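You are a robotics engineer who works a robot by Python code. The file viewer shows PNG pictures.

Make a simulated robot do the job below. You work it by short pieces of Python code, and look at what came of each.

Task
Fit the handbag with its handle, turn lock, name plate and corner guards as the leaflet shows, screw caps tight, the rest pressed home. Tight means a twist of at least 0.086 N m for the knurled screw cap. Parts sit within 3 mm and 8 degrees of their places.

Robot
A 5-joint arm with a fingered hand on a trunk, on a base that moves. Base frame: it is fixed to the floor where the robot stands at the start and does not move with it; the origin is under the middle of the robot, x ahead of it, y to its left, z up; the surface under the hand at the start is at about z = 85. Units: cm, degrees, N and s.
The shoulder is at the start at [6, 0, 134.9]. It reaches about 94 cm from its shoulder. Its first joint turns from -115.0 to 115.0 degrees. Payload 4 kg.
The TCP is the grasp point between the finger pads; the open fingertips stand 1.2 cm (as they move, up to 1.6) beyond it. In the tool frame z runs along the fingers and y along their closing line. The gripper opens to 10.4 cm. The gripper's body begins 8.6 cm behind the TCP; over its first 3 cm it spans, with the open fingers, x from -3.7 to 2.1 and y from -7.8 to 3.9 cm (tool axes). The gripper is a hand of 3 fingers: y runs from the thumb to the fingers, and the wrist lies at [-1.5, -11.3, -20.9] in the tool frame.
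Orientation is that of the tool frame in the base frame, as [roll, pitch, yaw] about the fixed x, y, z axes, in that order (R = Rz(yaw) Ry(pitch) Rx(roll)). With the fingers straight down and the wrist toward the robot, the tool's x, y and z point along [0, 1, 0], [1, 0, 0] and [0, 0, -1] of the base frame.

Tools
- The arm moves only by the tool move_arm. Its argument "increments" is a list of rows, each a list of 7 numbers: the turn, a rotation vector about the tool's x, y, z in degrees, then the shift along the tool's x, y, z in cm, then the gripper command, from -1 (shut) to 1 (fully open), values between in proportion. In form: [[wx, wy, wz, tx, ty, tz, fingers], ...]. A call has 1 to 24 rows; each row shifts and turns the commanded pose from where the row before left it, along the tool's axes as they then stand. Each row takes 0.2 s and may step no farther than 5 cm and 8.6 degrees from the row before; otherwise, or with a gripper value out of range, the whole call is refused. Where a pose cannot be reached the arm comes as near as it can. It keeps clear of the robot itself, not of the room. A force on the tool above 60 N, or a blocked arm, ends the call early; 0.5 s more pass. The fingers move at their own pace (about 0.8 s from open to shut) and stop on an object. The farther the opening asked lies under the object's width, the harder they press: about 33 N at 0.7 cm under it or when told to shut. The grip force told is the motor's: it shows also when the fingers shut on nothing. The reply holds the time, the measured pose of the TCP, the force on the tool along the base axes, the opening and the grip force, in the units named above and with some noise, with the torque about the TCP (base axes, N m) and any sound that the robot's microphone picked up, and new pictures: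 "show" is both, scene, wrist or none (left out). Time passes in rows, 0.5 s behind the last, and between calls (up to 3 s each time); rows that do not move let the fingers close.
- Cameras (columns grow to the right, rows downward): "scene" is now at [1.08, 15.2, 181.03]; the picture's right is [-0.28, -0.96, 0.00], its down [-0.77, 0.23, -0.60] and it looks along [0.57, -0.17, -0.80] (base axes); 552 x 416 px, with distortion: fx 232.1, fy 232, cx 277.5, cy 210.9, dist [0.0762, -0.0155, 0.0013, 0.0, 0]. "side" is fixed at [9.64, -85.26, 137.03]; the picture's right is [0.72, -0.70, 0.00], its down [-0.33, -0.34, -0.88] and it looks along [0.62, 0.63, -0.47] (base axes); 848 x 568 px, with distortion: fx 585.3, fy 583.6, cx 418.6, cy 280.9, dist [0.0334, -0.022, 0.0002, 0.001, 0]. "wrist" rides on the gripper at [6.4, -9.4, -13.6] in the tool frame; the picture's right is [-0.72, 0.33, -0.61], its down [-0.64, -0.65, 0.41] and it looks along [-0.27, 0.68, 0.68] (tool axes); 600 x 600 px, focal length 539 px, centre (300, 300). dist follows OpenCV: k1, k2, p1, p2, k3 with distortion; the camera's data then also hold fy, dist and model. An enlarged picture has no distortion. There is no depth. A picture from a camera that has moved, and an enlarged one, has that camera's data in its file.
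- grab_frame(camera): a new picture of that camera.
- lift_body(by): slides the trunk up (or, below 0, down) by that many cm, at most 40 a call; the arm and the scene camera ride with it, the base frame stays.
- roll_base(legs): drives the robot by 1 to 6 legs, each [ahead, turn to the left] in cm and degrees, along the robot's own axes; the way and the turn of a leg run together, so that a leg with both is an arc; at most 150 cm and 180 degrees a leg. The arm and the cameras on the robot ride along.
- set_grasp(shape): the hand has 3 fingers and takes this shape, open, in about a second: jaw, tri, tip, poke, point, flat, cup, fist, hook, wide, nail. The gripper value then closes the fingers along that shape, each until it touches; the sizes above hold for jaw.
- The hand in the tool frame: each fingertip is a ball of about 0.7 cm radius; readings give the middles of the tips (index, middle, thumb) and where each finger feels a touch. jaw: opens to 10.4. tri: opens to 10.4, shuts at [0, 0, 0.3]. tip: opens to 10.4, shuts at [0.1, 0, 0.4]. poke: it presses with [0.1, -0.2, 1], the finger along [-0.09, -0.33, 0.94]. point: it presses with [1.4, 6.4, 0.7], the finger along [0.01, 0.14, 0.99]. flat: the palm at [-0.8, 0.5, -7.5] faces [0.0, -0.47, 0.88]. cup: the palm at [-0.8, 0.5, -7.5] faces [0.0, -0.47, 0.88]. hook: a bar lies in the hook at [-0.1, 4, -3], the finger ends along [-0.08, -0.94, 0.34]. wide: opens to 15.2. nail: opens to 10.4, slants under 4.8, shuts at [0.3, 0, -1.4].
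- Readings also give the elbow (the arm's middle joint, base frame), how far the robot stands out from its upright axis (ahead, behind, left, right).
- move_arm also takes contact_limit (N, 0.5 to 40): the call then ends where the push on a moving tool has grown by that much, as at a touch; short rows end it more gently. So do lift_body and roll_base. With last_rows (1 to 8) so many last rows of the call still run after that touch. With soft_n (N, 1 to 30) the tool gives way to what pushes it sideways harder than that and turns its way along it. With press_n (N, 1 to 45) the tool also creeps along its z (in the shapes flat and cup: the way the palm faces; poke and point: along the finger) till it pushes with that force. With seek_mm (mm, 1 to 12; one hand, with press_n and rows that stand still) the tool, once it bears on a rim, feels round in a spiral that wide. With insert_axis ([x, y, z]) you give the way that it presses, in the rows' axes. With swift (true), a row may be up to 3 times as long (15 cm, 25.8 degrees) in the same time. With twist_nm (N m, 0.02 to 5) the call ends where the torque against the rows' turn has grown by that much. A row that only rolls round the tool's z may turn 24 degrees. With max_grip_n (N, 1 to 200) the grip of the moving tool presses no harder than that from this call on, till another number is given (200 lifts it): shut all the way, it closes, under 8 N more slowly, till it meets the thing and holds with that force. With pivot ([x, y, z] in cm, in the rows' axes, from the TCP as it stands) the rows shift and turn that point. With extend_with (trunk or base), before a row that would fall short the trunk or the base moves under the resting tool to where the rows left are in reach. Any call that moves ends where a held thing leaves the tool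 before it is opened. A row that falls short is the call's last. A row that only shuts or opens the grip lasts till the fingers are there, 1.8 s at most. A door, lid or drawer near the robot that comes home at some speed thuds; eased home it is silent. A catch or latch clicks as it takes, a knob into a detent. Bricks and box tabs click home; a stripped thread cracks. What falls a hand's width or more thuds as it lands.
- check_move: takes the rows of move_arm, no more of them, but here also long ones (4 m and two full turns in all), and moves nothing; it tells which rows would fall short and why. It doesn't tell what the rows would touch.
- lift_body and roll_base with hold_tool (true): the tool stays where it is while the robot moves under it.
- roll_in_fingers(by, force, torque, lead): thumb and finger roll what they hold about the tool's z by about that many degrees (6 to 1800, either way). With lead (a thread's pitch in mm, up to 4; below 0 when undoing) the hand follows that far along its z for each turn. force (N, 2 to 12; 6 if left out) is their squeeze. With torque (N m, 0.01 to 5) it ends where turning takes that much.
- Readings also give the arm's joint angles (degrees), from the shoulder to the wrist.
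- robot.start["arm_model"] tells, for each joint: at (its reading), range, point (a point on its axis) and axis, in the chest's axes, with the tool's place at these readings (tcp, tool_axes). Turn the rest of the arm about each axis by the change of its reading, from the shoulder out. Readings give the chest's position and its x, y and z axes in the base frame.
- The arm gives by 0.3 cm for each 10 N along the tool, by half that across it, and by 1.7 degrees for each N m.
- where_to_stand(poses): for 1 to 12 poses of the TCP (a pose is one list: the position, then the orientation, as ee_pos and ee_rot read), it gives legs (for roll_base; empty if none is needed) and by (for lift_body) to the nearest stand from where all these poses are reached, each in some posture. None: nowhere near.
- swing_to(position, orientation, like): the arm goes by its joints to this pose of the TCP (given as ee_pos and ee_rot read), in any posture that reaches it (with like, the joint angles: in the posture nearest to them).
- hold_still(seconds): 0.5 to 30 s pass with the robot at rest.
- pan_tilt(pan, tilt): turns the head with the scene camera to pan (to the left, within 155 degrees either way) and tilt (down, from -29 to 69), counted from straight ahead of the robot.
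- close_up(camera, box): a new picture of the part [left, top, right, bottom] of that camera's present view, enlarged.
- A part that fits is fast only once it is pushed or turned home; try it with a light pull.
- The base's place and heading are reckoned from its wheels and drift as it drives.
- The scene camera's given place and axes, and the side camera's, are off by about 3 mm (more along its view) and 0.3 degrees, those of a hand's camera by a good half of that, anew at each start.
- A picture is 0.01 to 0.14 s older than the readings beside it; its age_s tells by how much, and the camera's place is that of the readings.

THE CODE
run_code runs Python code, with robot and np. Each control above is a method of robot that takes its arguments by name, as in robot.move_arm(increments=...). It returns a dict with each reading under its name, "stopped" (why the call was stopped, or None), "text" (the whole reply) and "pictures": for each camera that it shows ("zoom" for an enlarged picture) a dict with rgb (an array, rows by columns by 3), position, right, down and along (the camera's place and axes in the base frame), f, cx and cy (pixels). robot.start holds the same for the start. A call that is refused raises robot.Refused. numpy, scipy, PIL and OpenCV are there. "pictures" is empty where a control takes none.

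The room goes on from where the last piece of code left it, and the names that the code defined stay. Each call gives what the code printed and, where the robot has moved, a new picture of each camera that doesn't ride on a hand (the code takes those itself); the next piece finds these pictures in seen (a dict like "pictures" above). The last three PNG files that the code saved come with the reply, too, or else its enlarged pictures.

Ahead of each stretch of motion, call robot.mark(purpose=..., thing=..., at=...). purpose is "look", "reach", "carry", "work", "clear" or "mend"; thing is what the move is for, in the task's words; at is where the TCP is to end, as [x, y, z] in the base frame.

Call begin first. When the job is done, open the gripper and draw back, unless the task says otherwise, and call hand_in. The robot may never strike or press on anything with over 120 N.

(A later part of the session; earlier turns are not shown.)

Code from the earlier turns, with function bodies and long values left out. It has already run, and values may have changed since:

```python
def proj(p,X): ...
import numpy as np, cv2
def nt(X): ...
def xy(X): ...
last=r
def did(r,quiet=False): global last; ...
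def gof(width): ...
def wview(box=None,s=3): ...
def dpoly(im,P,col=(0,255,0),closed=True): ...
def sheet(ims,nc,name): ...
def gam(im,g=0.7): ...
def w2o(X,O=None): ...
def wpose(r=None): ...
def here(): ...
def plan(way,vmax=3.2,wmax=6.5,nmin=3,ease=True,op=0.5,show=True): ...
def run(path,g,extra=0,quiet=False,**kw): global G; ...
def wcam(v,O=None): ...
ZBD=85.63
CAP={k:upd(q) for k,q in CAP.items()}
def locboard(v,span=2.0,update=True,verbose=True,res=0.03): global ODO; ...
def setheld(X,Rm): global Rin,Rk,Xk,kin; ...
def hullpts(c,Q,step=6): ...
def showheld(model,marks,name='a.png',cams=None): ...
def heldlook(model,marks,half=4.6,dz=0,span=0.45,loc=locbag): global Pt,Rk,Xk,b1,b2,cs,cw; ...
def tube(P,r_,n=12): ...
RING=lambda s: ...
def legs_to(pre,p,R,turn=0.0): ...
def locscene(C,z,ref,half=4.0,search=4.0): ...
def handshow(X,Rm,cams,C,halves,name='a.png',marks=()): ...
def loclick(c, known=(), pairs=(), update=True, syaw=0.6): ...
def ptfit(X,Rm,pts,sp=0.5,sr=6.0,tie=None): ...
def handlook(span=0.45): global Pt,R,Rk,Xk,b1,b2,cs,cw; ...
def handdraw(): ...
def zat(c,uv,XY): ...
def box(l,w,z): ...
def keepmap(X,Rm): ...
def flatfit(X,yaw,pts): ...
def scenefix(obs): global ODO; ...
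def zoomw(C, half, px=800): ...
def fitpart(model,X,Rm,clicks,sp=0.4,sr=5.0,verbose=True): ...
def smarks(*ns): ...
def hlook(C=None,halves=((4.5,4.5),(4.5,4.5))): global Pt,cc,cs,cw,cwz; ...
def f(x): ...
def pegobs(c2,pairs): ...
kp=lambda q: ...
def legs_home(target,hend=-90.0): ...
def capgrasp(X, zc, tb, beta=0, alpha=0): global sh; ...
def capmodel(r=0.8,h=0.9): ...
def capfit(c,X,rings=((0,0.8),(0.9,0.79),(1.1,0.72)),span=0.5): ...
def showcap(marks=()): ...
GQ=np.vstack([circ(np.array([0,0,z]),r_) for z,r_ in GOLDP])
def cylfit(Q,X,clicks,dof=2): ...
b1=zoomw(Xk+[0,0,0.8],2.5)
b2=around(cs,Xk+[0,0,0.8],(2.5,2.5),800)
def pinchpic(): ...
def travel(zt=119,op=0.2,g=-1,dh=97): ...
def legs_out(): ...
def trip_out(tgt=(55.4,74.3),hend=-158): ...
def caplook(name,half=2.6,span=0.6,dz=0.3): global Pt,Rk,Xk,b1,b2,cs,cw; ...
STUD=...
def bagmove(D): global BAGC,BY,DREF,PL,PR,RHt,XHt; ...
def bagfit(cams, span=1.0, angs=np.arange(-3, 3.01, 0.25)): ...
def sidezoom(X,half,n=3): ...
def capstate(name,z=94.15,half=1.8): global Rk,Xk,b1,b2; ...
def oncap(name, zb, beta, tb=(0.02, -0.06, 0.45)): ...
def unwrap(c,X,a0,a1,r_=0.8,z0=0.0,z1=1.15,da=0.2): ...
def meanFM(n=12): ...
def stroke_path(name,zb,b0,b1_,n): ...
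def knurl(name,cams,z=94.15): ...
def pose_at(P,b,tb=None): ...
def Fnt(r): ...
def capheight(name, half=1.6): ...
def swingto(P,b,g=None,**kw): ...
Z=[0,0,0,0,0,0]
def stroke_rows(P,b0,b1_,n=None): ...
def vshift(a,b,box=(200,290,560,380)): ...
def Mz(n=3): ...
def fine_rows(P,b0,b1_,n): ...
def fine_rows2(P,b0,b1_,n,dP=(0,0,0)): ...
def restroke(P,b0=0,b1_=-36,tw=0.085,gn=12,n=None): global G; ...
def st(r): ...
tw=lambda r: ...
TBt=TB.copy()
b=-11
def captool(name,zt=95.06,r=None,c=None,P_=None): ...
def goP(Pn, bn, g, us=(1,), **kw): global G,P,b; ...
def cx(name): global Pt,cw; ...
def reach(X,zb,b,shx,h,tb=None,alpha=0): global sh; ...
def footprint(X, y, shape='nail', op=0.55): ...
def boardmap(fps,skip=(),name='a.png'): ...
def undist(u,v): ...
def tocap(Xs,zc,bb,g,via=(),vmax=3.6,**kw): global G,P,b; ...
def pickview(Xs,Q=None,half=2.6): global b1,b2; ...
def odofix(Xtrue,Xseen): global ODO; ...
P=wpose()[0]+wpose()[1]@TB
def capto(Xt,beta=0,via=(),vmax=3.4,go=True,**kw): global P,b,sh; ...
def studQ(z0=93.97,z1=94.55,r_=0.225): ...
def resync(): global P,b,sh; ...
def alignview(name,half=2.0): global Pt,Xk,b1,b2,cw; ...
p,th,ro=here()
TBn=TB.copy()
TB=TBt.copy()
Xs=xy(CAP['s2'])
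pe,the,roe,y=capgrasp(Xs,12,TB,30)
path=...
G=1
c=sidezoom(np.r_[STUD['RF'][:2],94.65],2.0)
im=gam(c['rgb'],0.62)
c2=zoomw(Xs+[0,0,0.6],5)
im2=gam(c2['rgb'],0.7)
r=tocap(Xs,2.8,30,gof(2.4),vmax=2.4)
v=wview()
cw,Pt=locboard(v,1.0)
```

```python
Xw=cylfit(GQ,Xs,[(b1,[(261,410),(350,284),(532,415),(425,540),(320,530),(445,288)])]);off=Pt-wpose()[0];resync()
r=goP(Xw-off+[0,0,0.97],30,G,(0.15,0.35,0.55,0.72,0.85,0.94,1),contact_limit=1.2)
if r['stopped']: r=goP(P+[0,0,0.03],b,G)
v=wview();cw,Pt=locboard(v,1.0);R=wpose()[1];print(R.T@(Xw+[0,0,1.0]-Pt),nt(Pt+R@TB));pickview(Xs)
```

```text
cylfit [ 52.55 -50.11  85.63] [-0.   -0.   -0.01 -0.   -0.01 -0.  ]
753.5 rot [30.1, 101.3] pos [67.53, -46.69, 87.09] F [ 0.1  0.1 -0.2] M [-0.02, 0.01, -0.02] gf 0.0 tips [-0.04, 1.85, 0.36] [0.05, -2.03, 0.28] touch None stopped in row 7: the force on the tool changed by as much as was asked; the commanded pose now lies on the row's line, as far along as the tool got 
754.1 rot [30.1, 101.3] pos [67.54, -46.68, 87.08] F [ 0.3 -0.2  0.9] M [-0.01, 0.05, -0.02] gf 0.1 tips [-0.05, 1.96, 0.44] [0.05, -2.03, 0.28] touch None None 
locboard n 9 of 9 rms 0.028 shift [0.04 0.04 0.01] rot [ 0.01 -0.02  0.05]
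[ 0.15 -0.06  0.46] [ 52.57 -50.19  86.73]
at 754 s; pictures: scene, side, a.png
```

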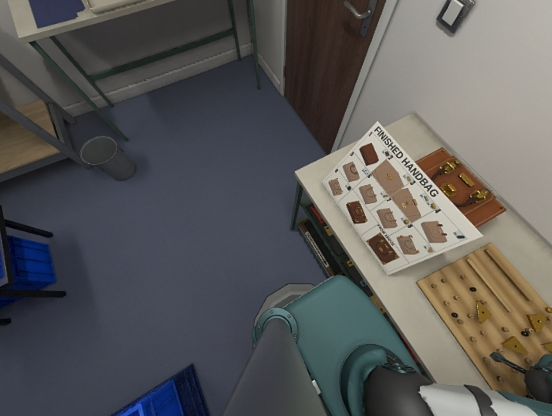

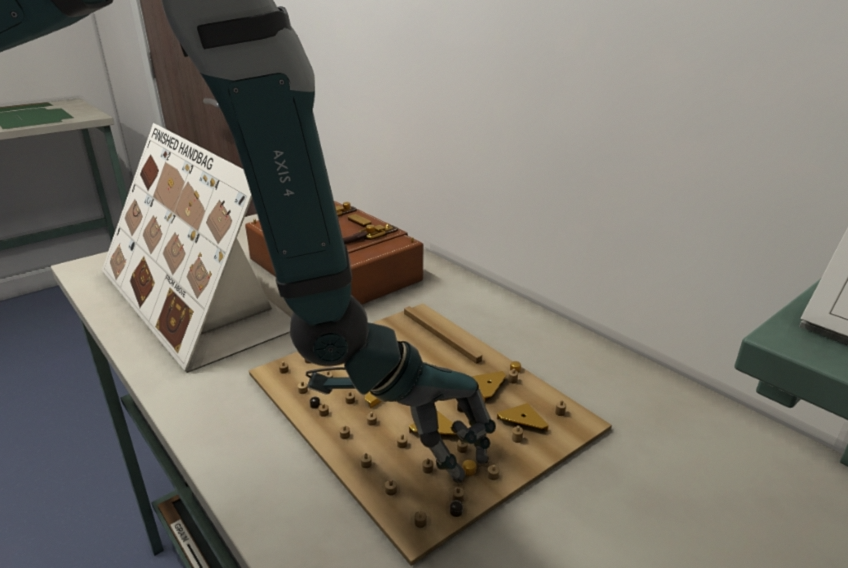

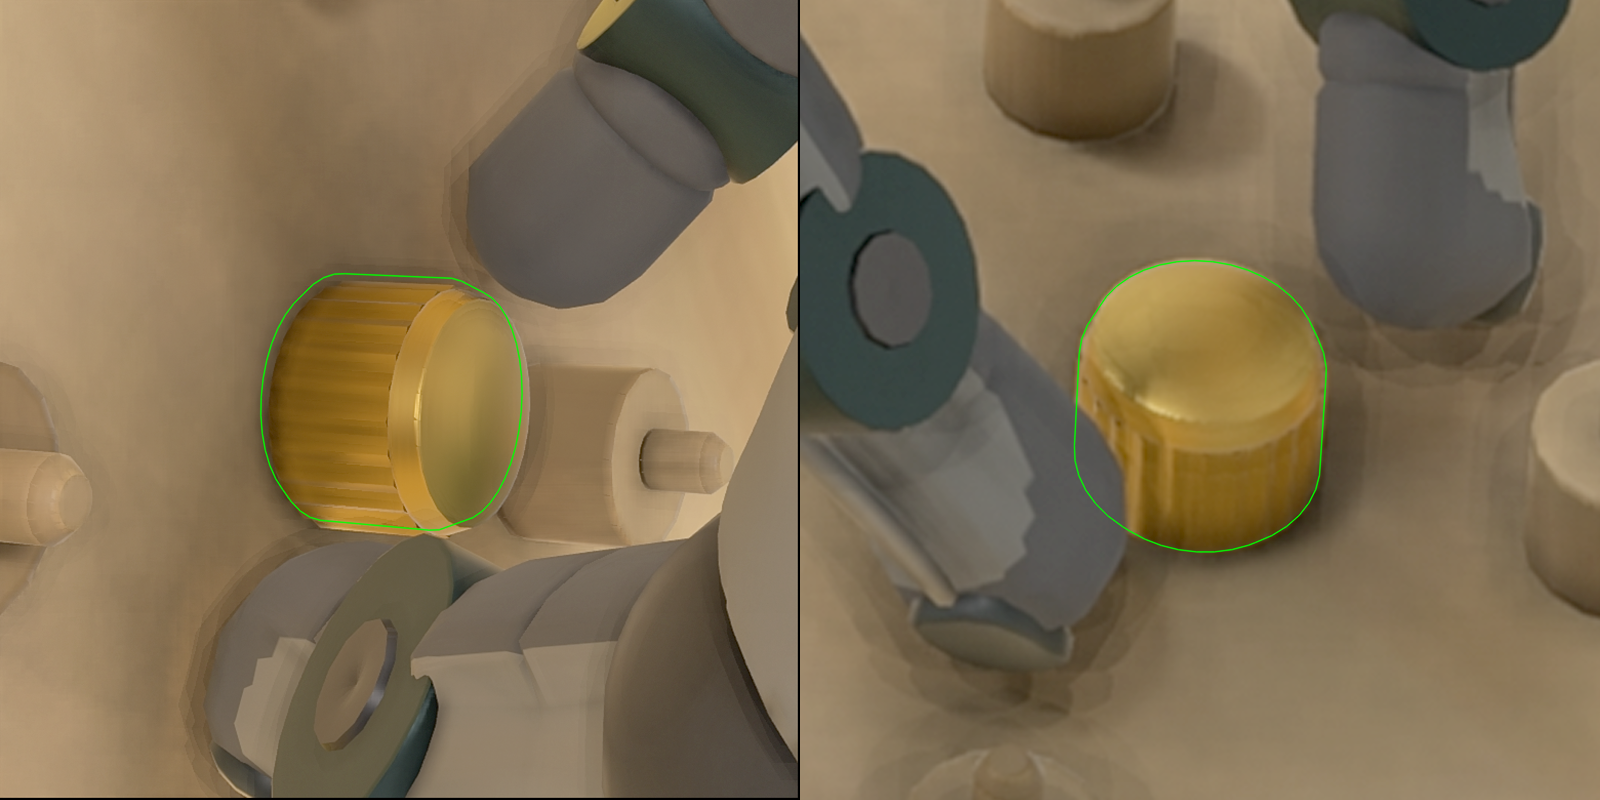

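```python
r=goP(P+xy([0,0.09,-0.04]),b,G)
r=did(robot.move_arm(increments=[Z+[-1]],max_grip_n=4),True);G=-1;st(r);p,R=wpose();kin=R.T@(Xw-p);Rin=R.T.copy();print(kin)
robot.mark(purpose='carry',thing='knurled screw cap',at=[float(x) for x in w2o(np.r_[STUD['RB'][:2],95.5])])
r=goP(P+[0,0,3.0],b,-1,(0.12,0.4,1))
v=wview();cw,Pt=locboard(v,1.0);R=wpose()[1];Xk=Pt+R@kin;pickview(Xk)
```

```text
754.6 rot [30.1, 101.3] pos [67.57, -46.6, 87.07] F [-0.4  0.6 -0.4] M [-0.01, 0.01, 0.02] gf 0.0 tips [-0.05, 1.96, 0.44] [-0.06, -2.0, 0.25] touch None None 
756.1 rot [30.1, 101.2] pos [67.56, -46.58, 87.11] F [-0.1  0.2  0.1] M [0.0, -0.02, 0.01] gf 3.7 tips [0.15, 1.13, 0.43] [-0.08, -1.56, 0.35] touch [[-0.07, 0.66, 0.52], None, [0.1, -0.9, 0.33]] None 
[ 0.5  -0.09  1.39]
757.2 rot [30.1, 101.2] pos [67.56, -46.59, 90.11] F [ 0.2  0.1 -1. ] M [-0.03, 0.0, -0.02] gf 4.3 tips [0.11, 1.05, 0.4] [-0.08, -1.56, 0.35] touch [[0.18, 0.63, 0.37], None, [0.1, -0.84, 0.26]] None 
locboard n 9 of 9 rms 0.041 shift [-0.06  0.02  0.07] rot [-0.02 -0.06 -0.02]
  fit rejected
at 757 s; pictures: scene, side, a.png
```

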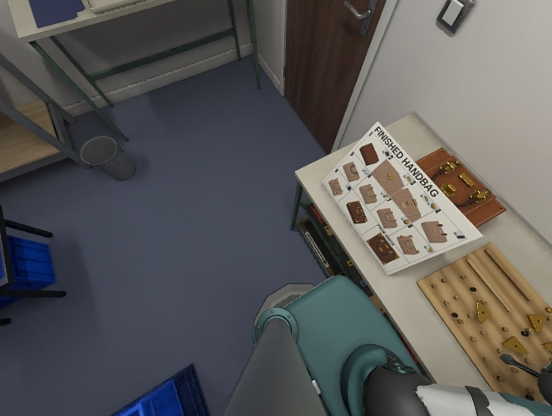

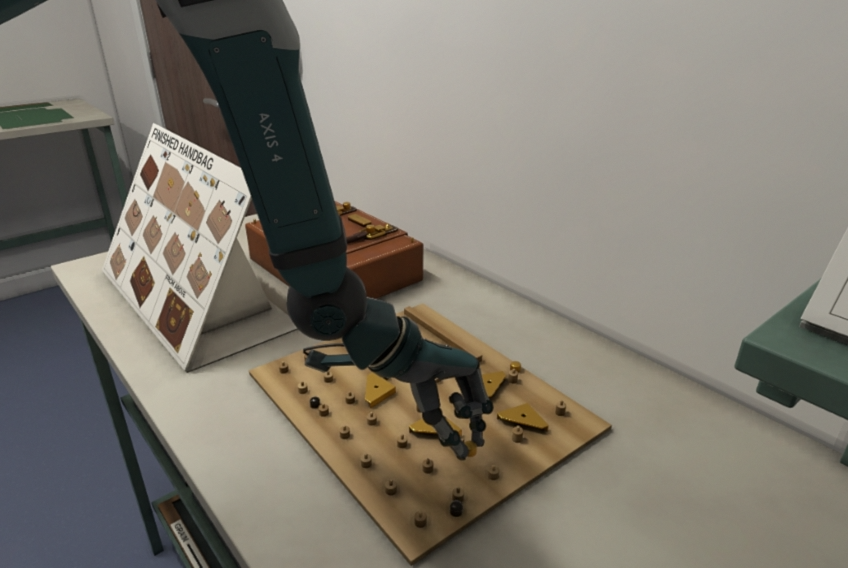

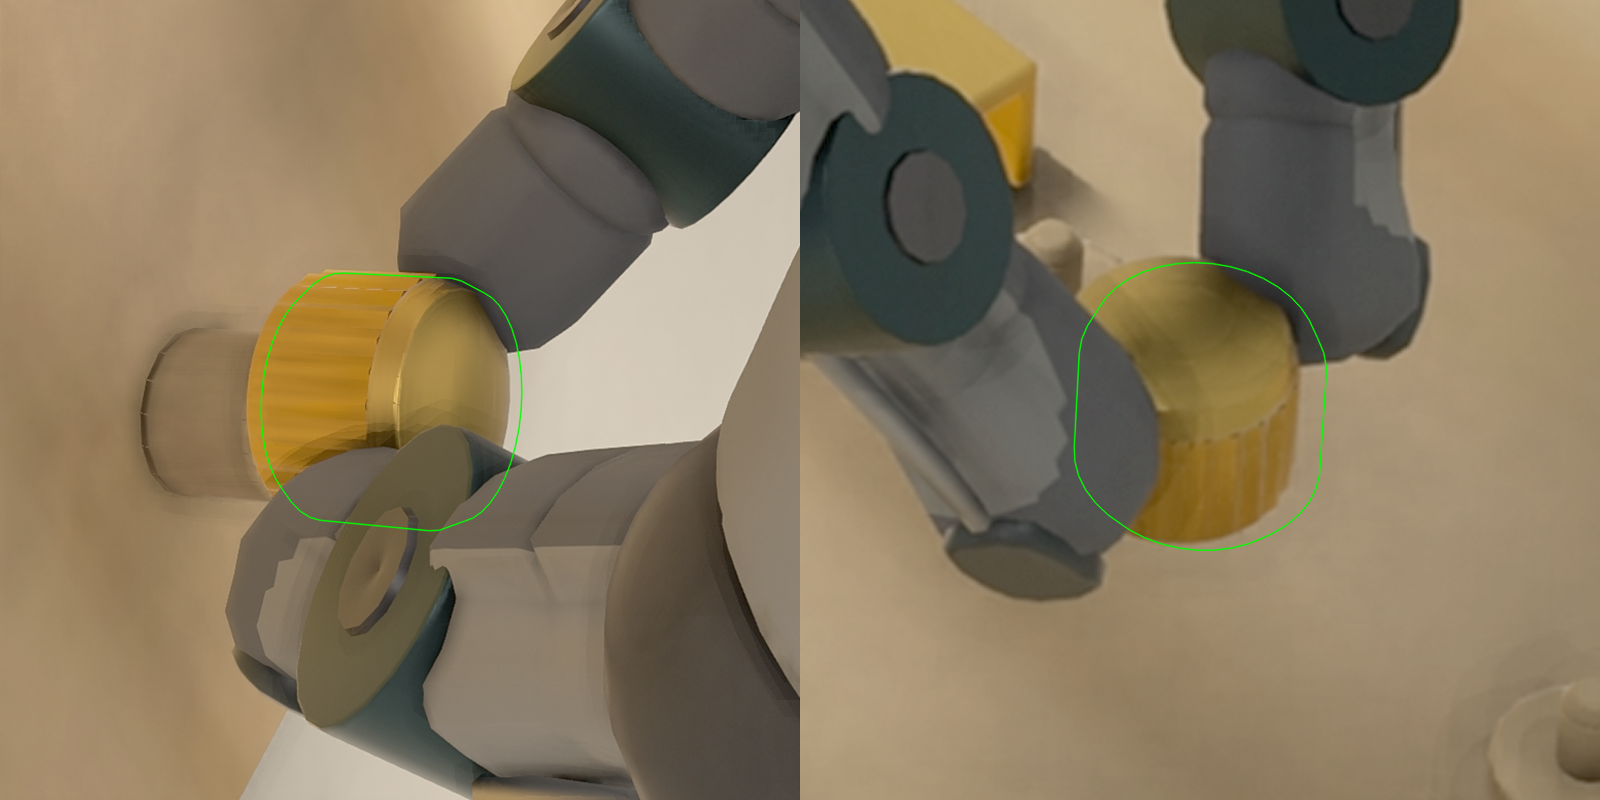

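```python
kin=kin+wpose()[1].T@xy([-0.15,0.08,0.0]);Xt=np.r_[STUD['RB'][:2],95.3];via=[(63,-43,95),(75,-24,99.5),(78,-8,98.8)]
capto(Xt,30,via,go=False)
```

```text
closing 49.8 D 60.1
rows 21 clear {'fore': 6.8, 'upper': 23.3, 'hand': 10.6, 'cam': 10.4, 'tip': 29.5, 'fing': 24.5} qmin [-15.  49.  73. -34. -44.  44.] qmax [ 30.9  62.  114.6  -0.8 -43.8  60.1]
at 757 s; pictures: none, as the robot has not moved
```

```python
r=capto(Xt,30,via);st(r);alignview('RB',2.4)
```

```text
closing 49.8 D 60.1
rows 21 clear {'fore': 6.8, 'upper': 23.3, 'hand': 10.6, 'cam': 10.4, 'tip': 29.5, 'fing': 24.5} qmin [-15.  49.  73. -34. -44.  44.] qmax [ 30.9  62.  114.6  -0.8 -43.8  60.1]
t 762.0 pos [85.51, 4.98, 96.87] rot [179.8, 30.0, 147.9] F [0.5, 0.2, 0.2] M [-0.05, 0.0, 0.01] w 0.99 gf 4.2 stop None
  q [-15.0, 62.6, 0.0, 72.7, 0.0, -1.7, -43.6] base [11.68, -25.78, 9.6] chest [11.85, -25.58, 125.92] 9.59 tips [[0.1, 1.22, 0.4], [-0.93, -0.42, -5.45], [-0.05, -1.4, 0.34]] {'touch': [[0.04, 0.7, 0.46], None, [0.14, -0.8, 0.29]], "joints allow a turn about the tool's z of": [0.0, 0.0], 'stops so far': 3}
  nt [78.07 -1.54 96.85] err [ 0.22 -0.06  0.09] rot err [ 0.16 -0.13 -0.29]
762.0 rot [30.0, 147.9] pos [85.51, 4.98, 96.87] F [0.5 0.1 0.2] M [-0.05, 0.0, 0.01] gf 4.2 tips [0.1, 1.22, 0.4] [-0.05, -1.4, 0.34] touch [[0.04, 0.7, 0.46], None, [0.14, -0.8, 0.29]] None 
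locbag n 52 of 112 rms 0.009 shift [ 0.03 -0.04  0.13] rot [ 0.03 -0.03  0.01]
cap [78.08 -1.87 95.52] stud [77.83 -1.77 94.71]
at 762 s; pictures: scene, side, a.png
```

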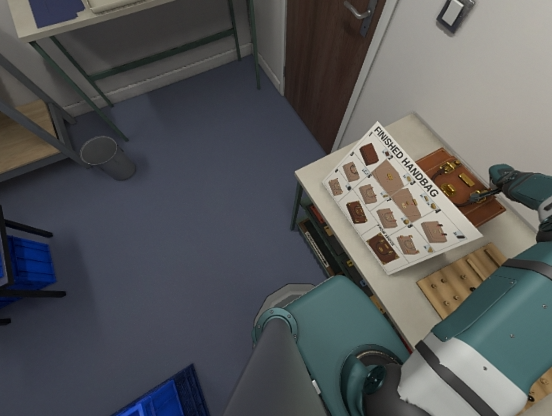

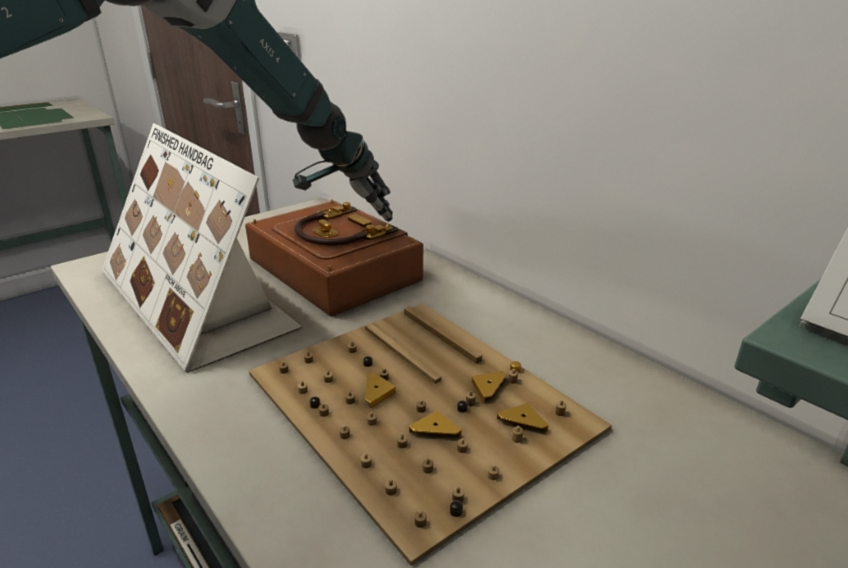

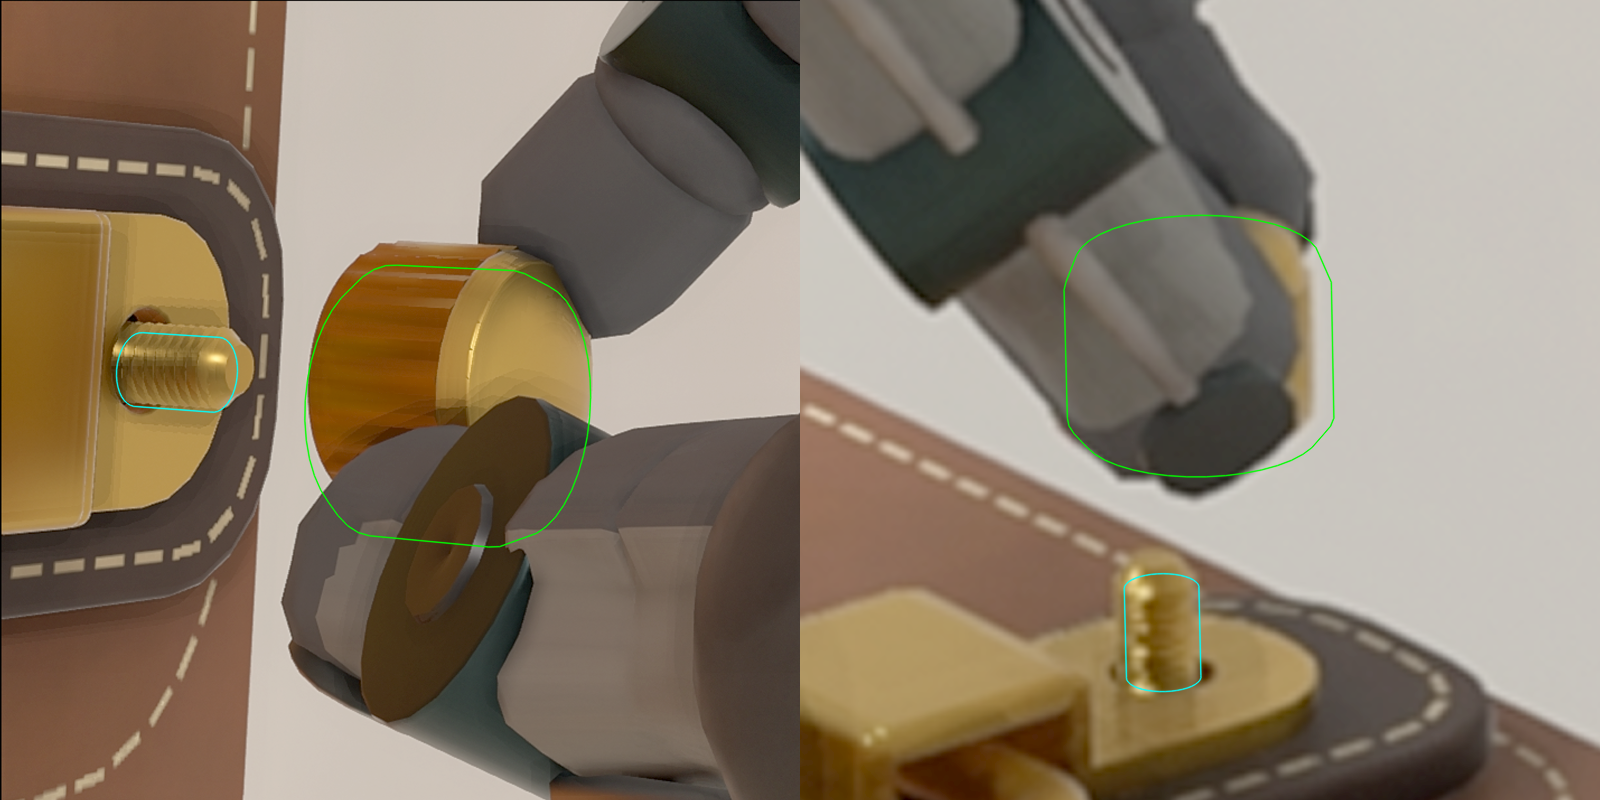

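```python
SQ=studQ(r_=0.25)
Xst=cylfit(SQ,np.r_[STUD['RB'][:2],0],[(b1,[(175,322),(195,323),(170,407),(190,409)]),(b2,[(315,610),(316,650),(400,610),(401,650)])])
Xf=cylfit(GQ,Xk,[(b1,[(307,375),(325,290),(420,241),(460,244),(592,365),(322,460)]),(b2,[(512,300),(514,400),(440,207)])],3)
STUD['RB'][:2]=(Xst[:2]*2+STUD['RB'][:2])/3;setheld(Xf,np.eye(3));print(kin,nt(Xst-Xf))
resync();d=Xst-Xf;d[2]=94.9-Xf[2];r=goP(P+d,b,-1,(0.4,0.75,1));alignview('RB',2.0)
```

```text
cylfit [77.83 -1.73  0.  ] [-0.03 -0.03 -0.02 -0.03 -0.01 -0.01 -0.01 -0.01]
cylfit [78.05 -1.72 95.55] [ 0.   -0.03  0.    0.01  0.    0.01 -0.   -0.   -0.02]
[ 0.67 -0.14  1.27] [ -0.22  -0.02 -95.55]
762.9 rot [30.0, 147.9] pos [85.29, 5.0, 96.24] F [-0.6  0.2  0.1] M [0.02, 0.03, 0.01] gf 3.9 tips [0.1, 1.07, 0.42] [-0.07, -1.41, 0.21] touch [[-0.02, 0.54, 0.4], None, [0.05, -0.87, 0.29]] None 
locbag n 53 of 104 rms 0.01 shift [-0.1  -0.01  0.05] rot [ 0.02 -0.02 -0.05]
cap [77.76 -1.73 94.82] stud [77.83 -1.75 94.71]
at 763 s; pictures: scene, side, a.png
```

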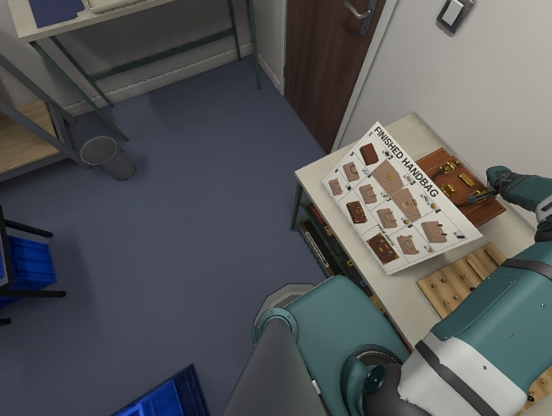

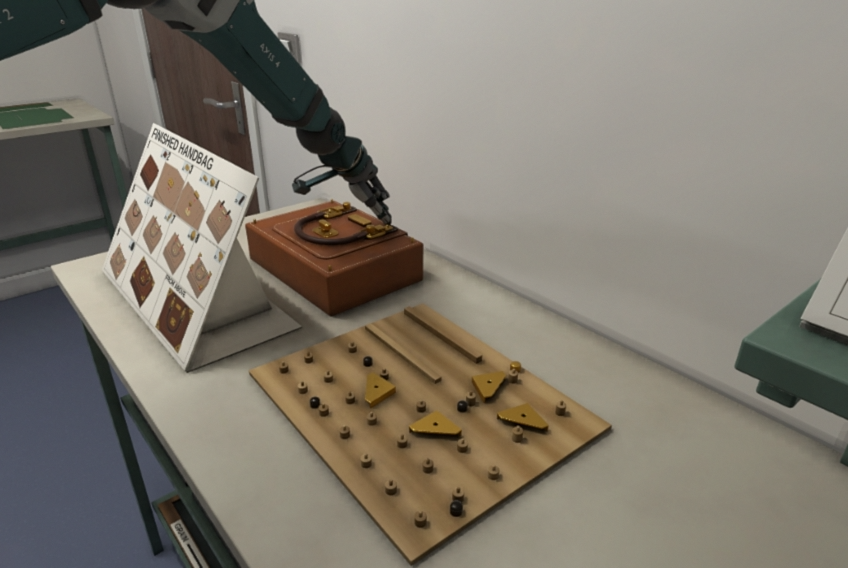

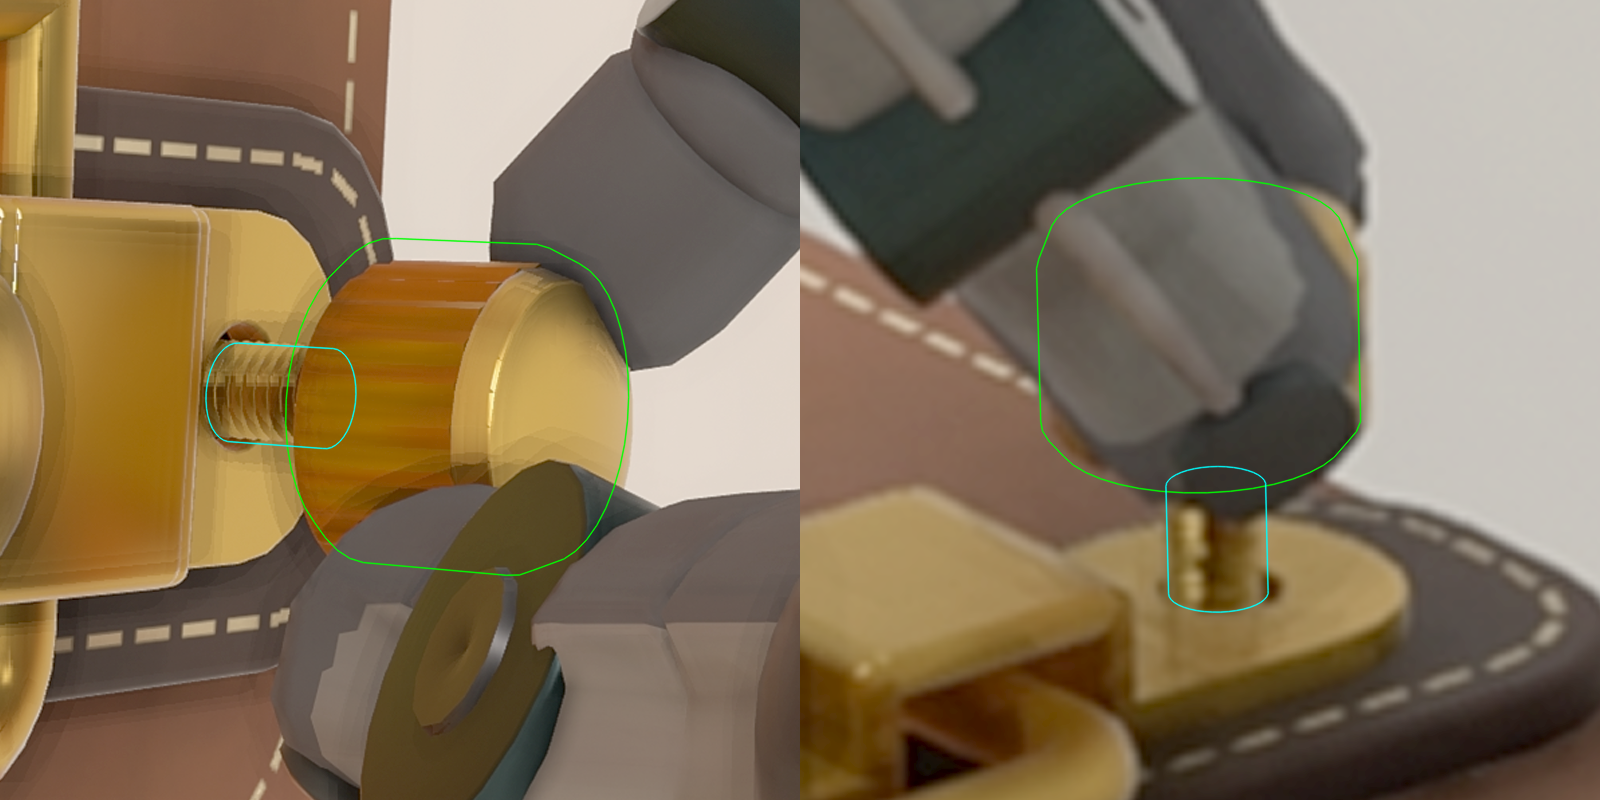

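```python
Xf=cylfit(GQ,Xk,[(b1,[(294,410),(316,320),(420,261),(490,264),(633,410),(318,535)]),(b2,[(566,280),(569,400),(515,192),(300,468)])],3)
Xst=cylfit(SQ,np.r_[STUD['RB'][:2],0],[(b1,[(255,341),(280,342),(255,441),(280,443)]),(b2,[(366,530),(366,570),(467,530),(468,570)])])
setheld(Xf,np.eye(3));d=Xst-Xf;d[2]=0;print(kin,nt(d))
q=pose_at(P,b)[:2];r=goP(P+d,b,-1)
r=goP(P+[0,0,-0.85],b,-1,(0.15,0.3,0.42,0.54,0.66,0.78,0.89,1),contact_limit=1.5);alignview('RB',2.4)
```

```text
cylfit [77.74 -1.83 94.88] [ 0.   -0.02  0.01  0.01  0.01  0.01  0.   -0.    0.01  0.01]
cylfit [77.84 -1.74  0.  ] [-0.   -0.01 -0.01 -0.01 -0.   -0.01 -0.01 -0.01]
[ 0.6  -0.23  1.24] [0.1 0.1 0. ]
763.5 rot [29.9, 147.9] pos [85.41, 5.1, 96.07] F [-0.9  0.2 -0.2] M [0.0, 0.01, 0.01] gf 3.6 tips [0.1, 1.07, 0.42] [-0.07, -1.41, 0.21] touch [[-0.04, 0.67, 0.43], None, [0.01, -0.91, 0.43]] None 
765.6 rot [29.8, 148.1] pos [85.31, 5.05, 95.57] F [ 0.6 -1.6 -0.4] M [-0.01, -0.02, 0.0] gf 4.2 tips [0.02, 1.28, 0.38] [-0.01, -1.4, 0.23] touch [[0.1, 0.69, 0.45], None, [-0.05, -0.8, 0.28]] stopped in row 8: the force on the tool changed by as much as was asked; the commanded pose now lies on the row's line, as far along as the tool got 
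locbag n 54 of 110 rms 0.01 shift [0.06 0.02 0.09] rot [ 0.02 -0.03 -0.05]
cap [77.77 -1.74 94.24] stud [77.83 -1.75 94.71]
at 766 s; pictures: scene, side, a.png
```

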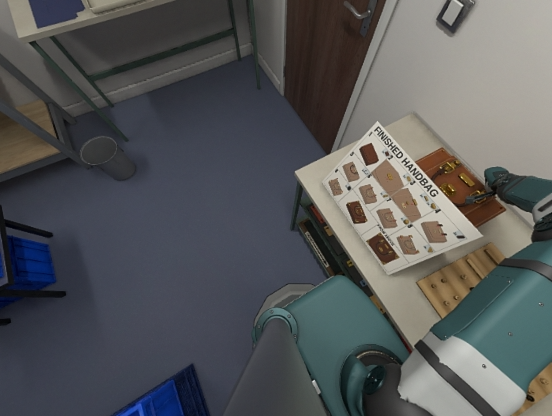

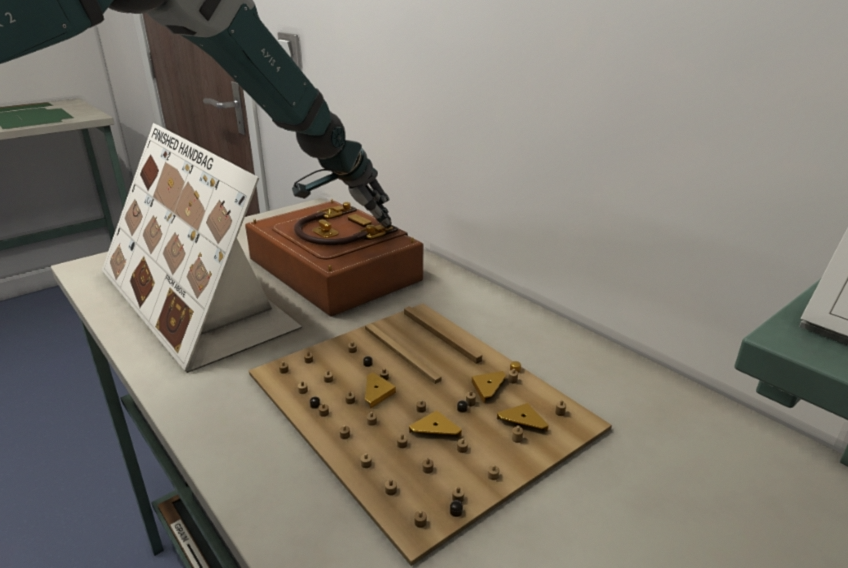

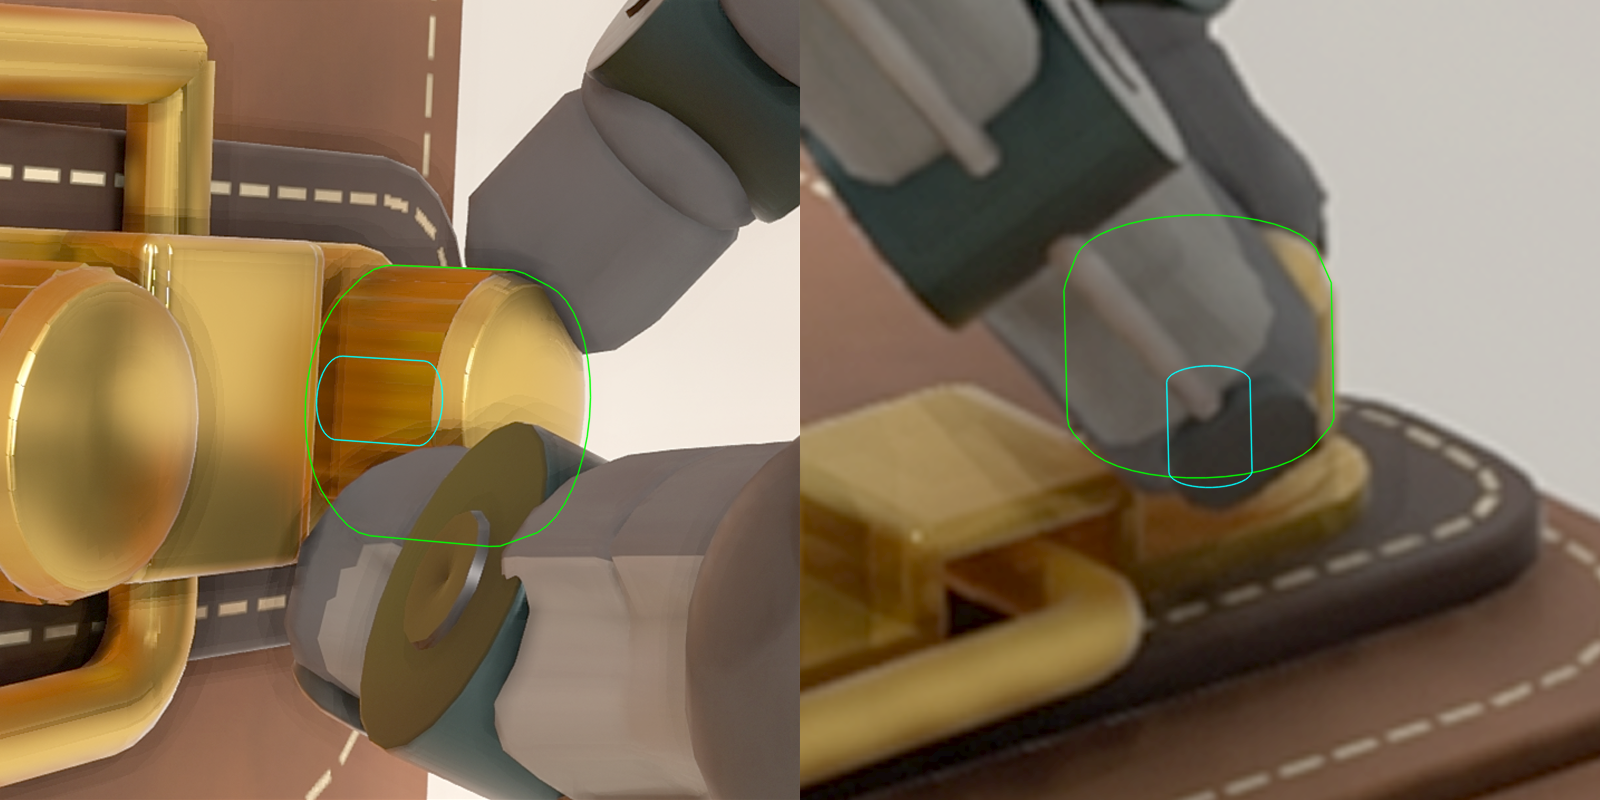

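```python
robot.mark(purpose='clear',thing='knurled screw cap',at=[float(x) for x in np.array(last['ee_pos'])+[0,0,4]])
G=gof(2.0);r=did(robot.move_arm(increments=[Z+[G]]),True);st(r)
p,th,ro=here();TB=TBn.copy()
Xs=xy(CAP['s3']);Xs[2]=ZBD;pe,the,roe,y=capgrasp(Xs,11,TB,-12);print(y)
path=plan([(p+[0,0,2.5],th,ro),(xy([77,-14,101]),th*.8+the*.2,ro*.75+roe*.25),(xy([73,-31,100]),th*.3+the*.7,ro*.25+roe*.75),(pe,the,roe)],vmax=3.8,op=0.3);r=run(path,G)
r=did(robot.set_grasp(shape='nail'),True);G=1
robot.mark(purpose='reach',thing='knurled screw cap',at=[float(x) for x in w2o(Xs+[0,0,-0.3])])
r=tocap(Xs,3.8,-12,gof(2.5),vmax=1.6)
c=sidezoom(np.r_[(STUD['RF']+STUD['RB'])[:2]/2,94.65],3.6);im=gam(c['rgb'],0.62)
for k in ('RF','RB'): dpoly(im,hullpts(c,GQ+np.r_[STUD[k][:2],94.16])[2],(0,255,0))
sheet([im],1,'b.png');v=wview();cw,Pt=locboard(v,1.0);pickview(Xs,half=3.4)
```

```text
766.9 rot [29.8, 148.1] pos [85.3, 5.09, 95.59] F [ 0.  -0.6 -0.1] M [-0.01, 0.01, -0.02] gf 0.0 tips [0.03, 1.74, 0.46] [0.01, -1.79, 0.29] touch None None 
-34.560733899600294
rows 16 clear {'fore': 7.0, 'upper': 23.6, 'hand': 10.6, 'cam': 10.3, 'tip': 27.7, 'fing': 23.2} qmin [-15.  50.  74.  -2. -44.  55.] qmax [20.1 61.7 89.1 -0.2 19.5 60.1]
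t 770.6 pos [84.86, -34.48, 95.31] rot [-179.8, -11.9, 64.1] F [-0.4, 0.0, 1.1] M [0.0, -0.02, -0.01] w 1.9 gf 0.0 stop None
  q [20.0, 57.4, 0.0, 84.4, 0.0, -0.2, 19.4] base [11.68, -25.78, 9.6] chest [11.86, -25.6, 125.92] 9.59 tips [[0.03, 1.74, 0.46], [-0.8, -0.39, -4.8], [0.01, -1.79, 0.29]] {"joints allow a turn about the tool's z of": [0.0, 0.0], 'stops so far': 3}
  nt [ 71.53 -40.41  95.31] err [-0.03  0.01  0.13] rot err [0.05 0.22 0.12]
closing -34.5
rows 6 clear {'fore': 22.1, 'upper': 28.4, 'hand': 26.9, 'cam': 25.2, 'tip': 38.7, 'fing': 35.3} qmin [20. 58. 79. -5. 19. 56.] qmax [20.1 66.9 84.2 -0.6 19.5 58.2]
t 773.1 pos [84.85, -34.46, 88.06] rot [-179.8, -11.8, 64.2] F [-1.2, -0.3, -0.7] M [0.03, -0.01, 0.03] w 2.83 gf 3.7 stop None
  q [20.1, 67.1, 0.0, 79.2, 0.0, -4.8, 19.2] base [11.68, -25.78, 9.6] chest [11.86, -25.6, 125.92] 9.59 tips [[0.2, 2.01, -1.41], [-0.8, -0.39, -4.8], [0.21, -2.28, -1.51]] {"joints allow a turn about the tool's z of": [0.0, 0.0], 'stops so far': 3}
  nt [ 71.53 -40.47  88.07] err [-0.02 -0.05  0.09] rot err [-0.07  0.22  0.17]
locboard failed 1 [-0.99 -0.08  0.  ]
at 773 s; pictures: scene, side, b.png, a.png
```

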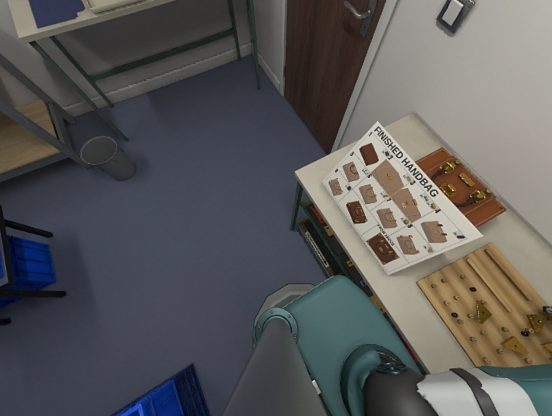

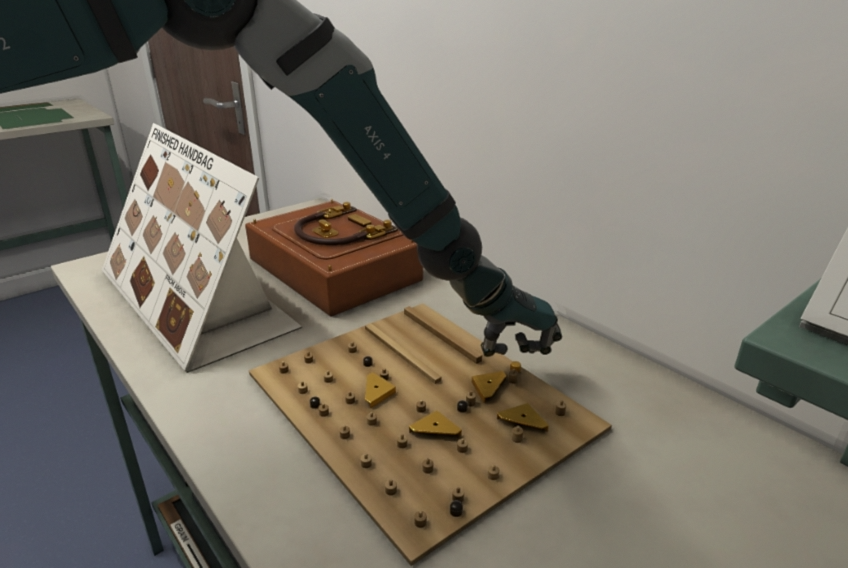

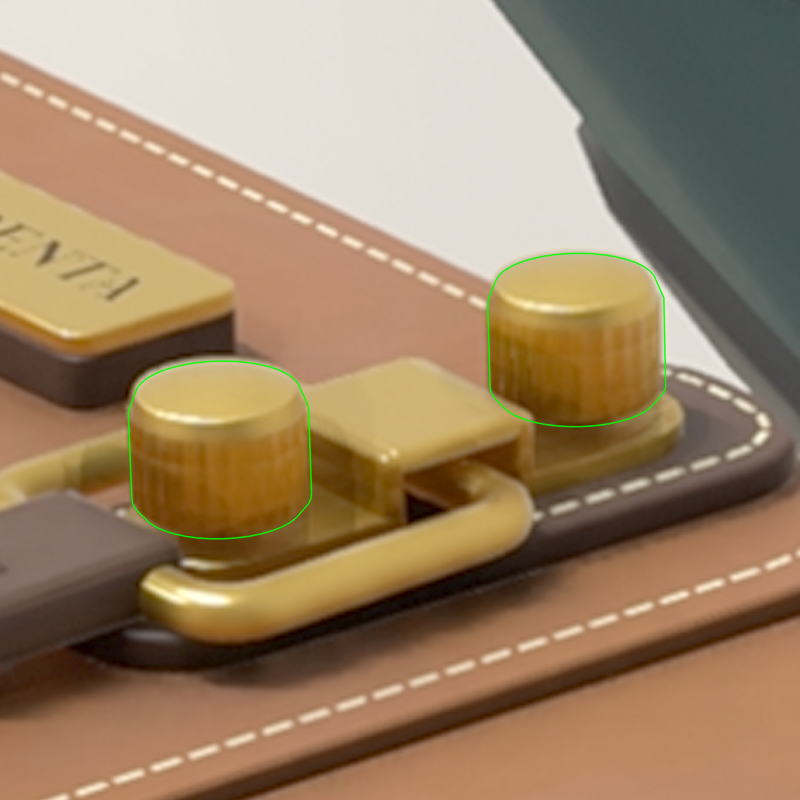

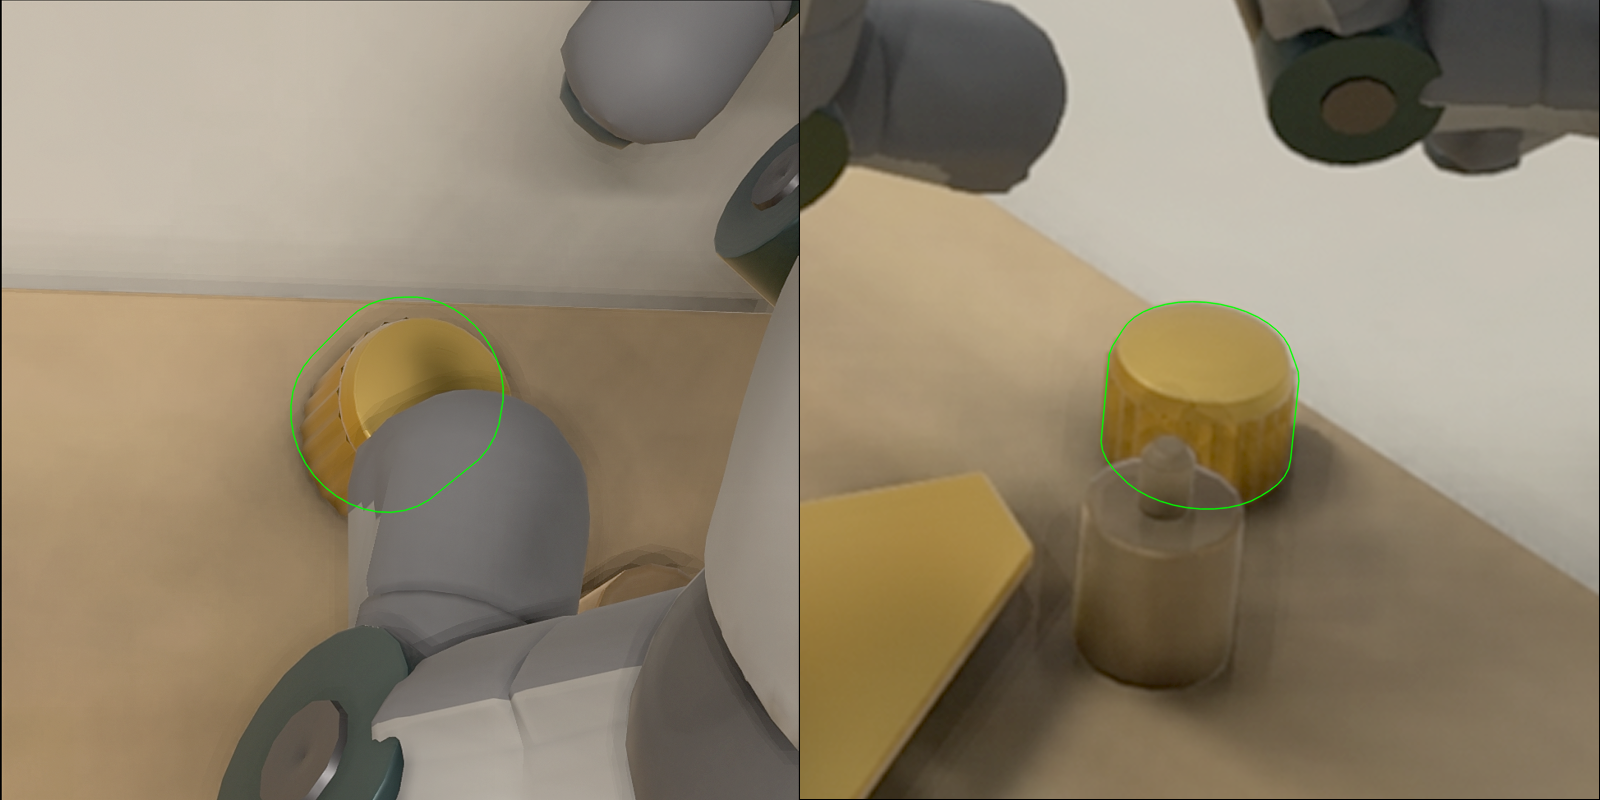

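```python
Xw=cylfit(GQ,Xs,[(b1,[(301,435),(420,317),(340,356),(490,354),(508,390),(325,495)])]);odofix(Xs,Xw)
c=sidezoom(xy([68,-38,86.4]),5);im=gam(c['rgb'],0.62)
for q in footprint(np.array(CAP['s3']),-34.5)[:2]: dpoly(im,proj(c,np.array([xy([a,b_,86.45]) for a,b_ in q])),(0,255,0))
sheet([im],1,'a.png')
```

```text
cylfit [ 71.27 -40.45  85.63] [ 0.01  0.   -0.    0.01  0.01  0.02]
odo shift [0.18 0.06 0.  ]
at 773 s; pictures: a.png
```

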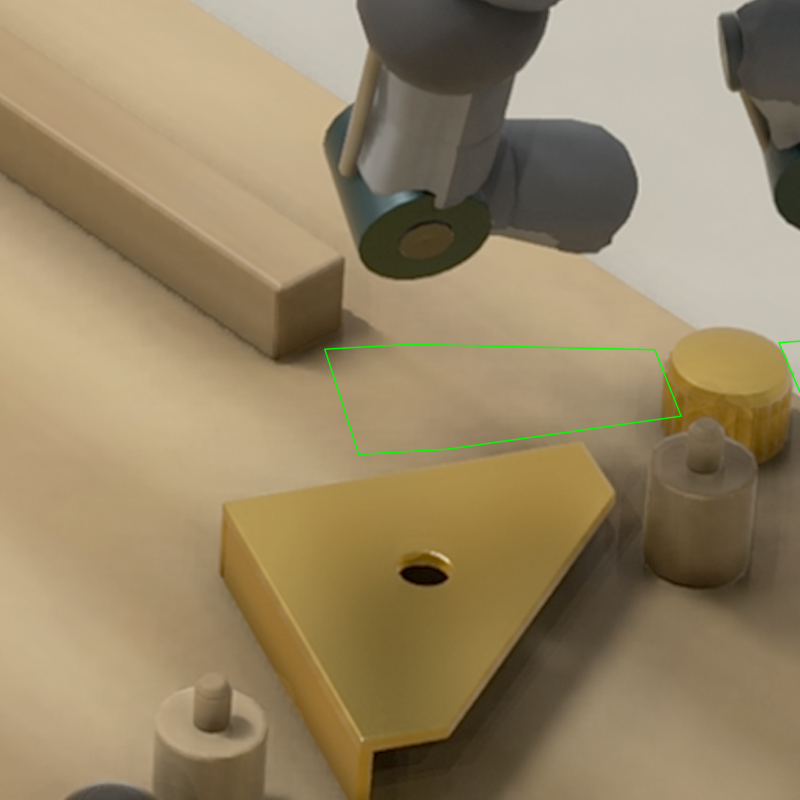

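```python
resync();r=goP(Xs+[0,0,1.02],-12,G,(0.1,0.25,0.45,0.65,0.82,0.93,1),contact_limit=1.5)
v=wview();cw=wcam(v);Pt=wpose()[0];print(nt(Pt+wpose()[1]@TB));pickview(Xs)
```

```text
774.9 rot [-12.1, 64.1] pos [84.91, -34.41, 85.03] F [-1.2 -0.8  0.5] M [0.03, 0.02, -0.02] gf 0.0 tips [0.2, 2.01, -1.41] [0.23, -2.09, -1.52] touch [None, None, [-0.22, -2.28, -0.7]] None 
[ 71.59 -40.33  86.51]
at 775 s; pictures: scene, side, a.png
```

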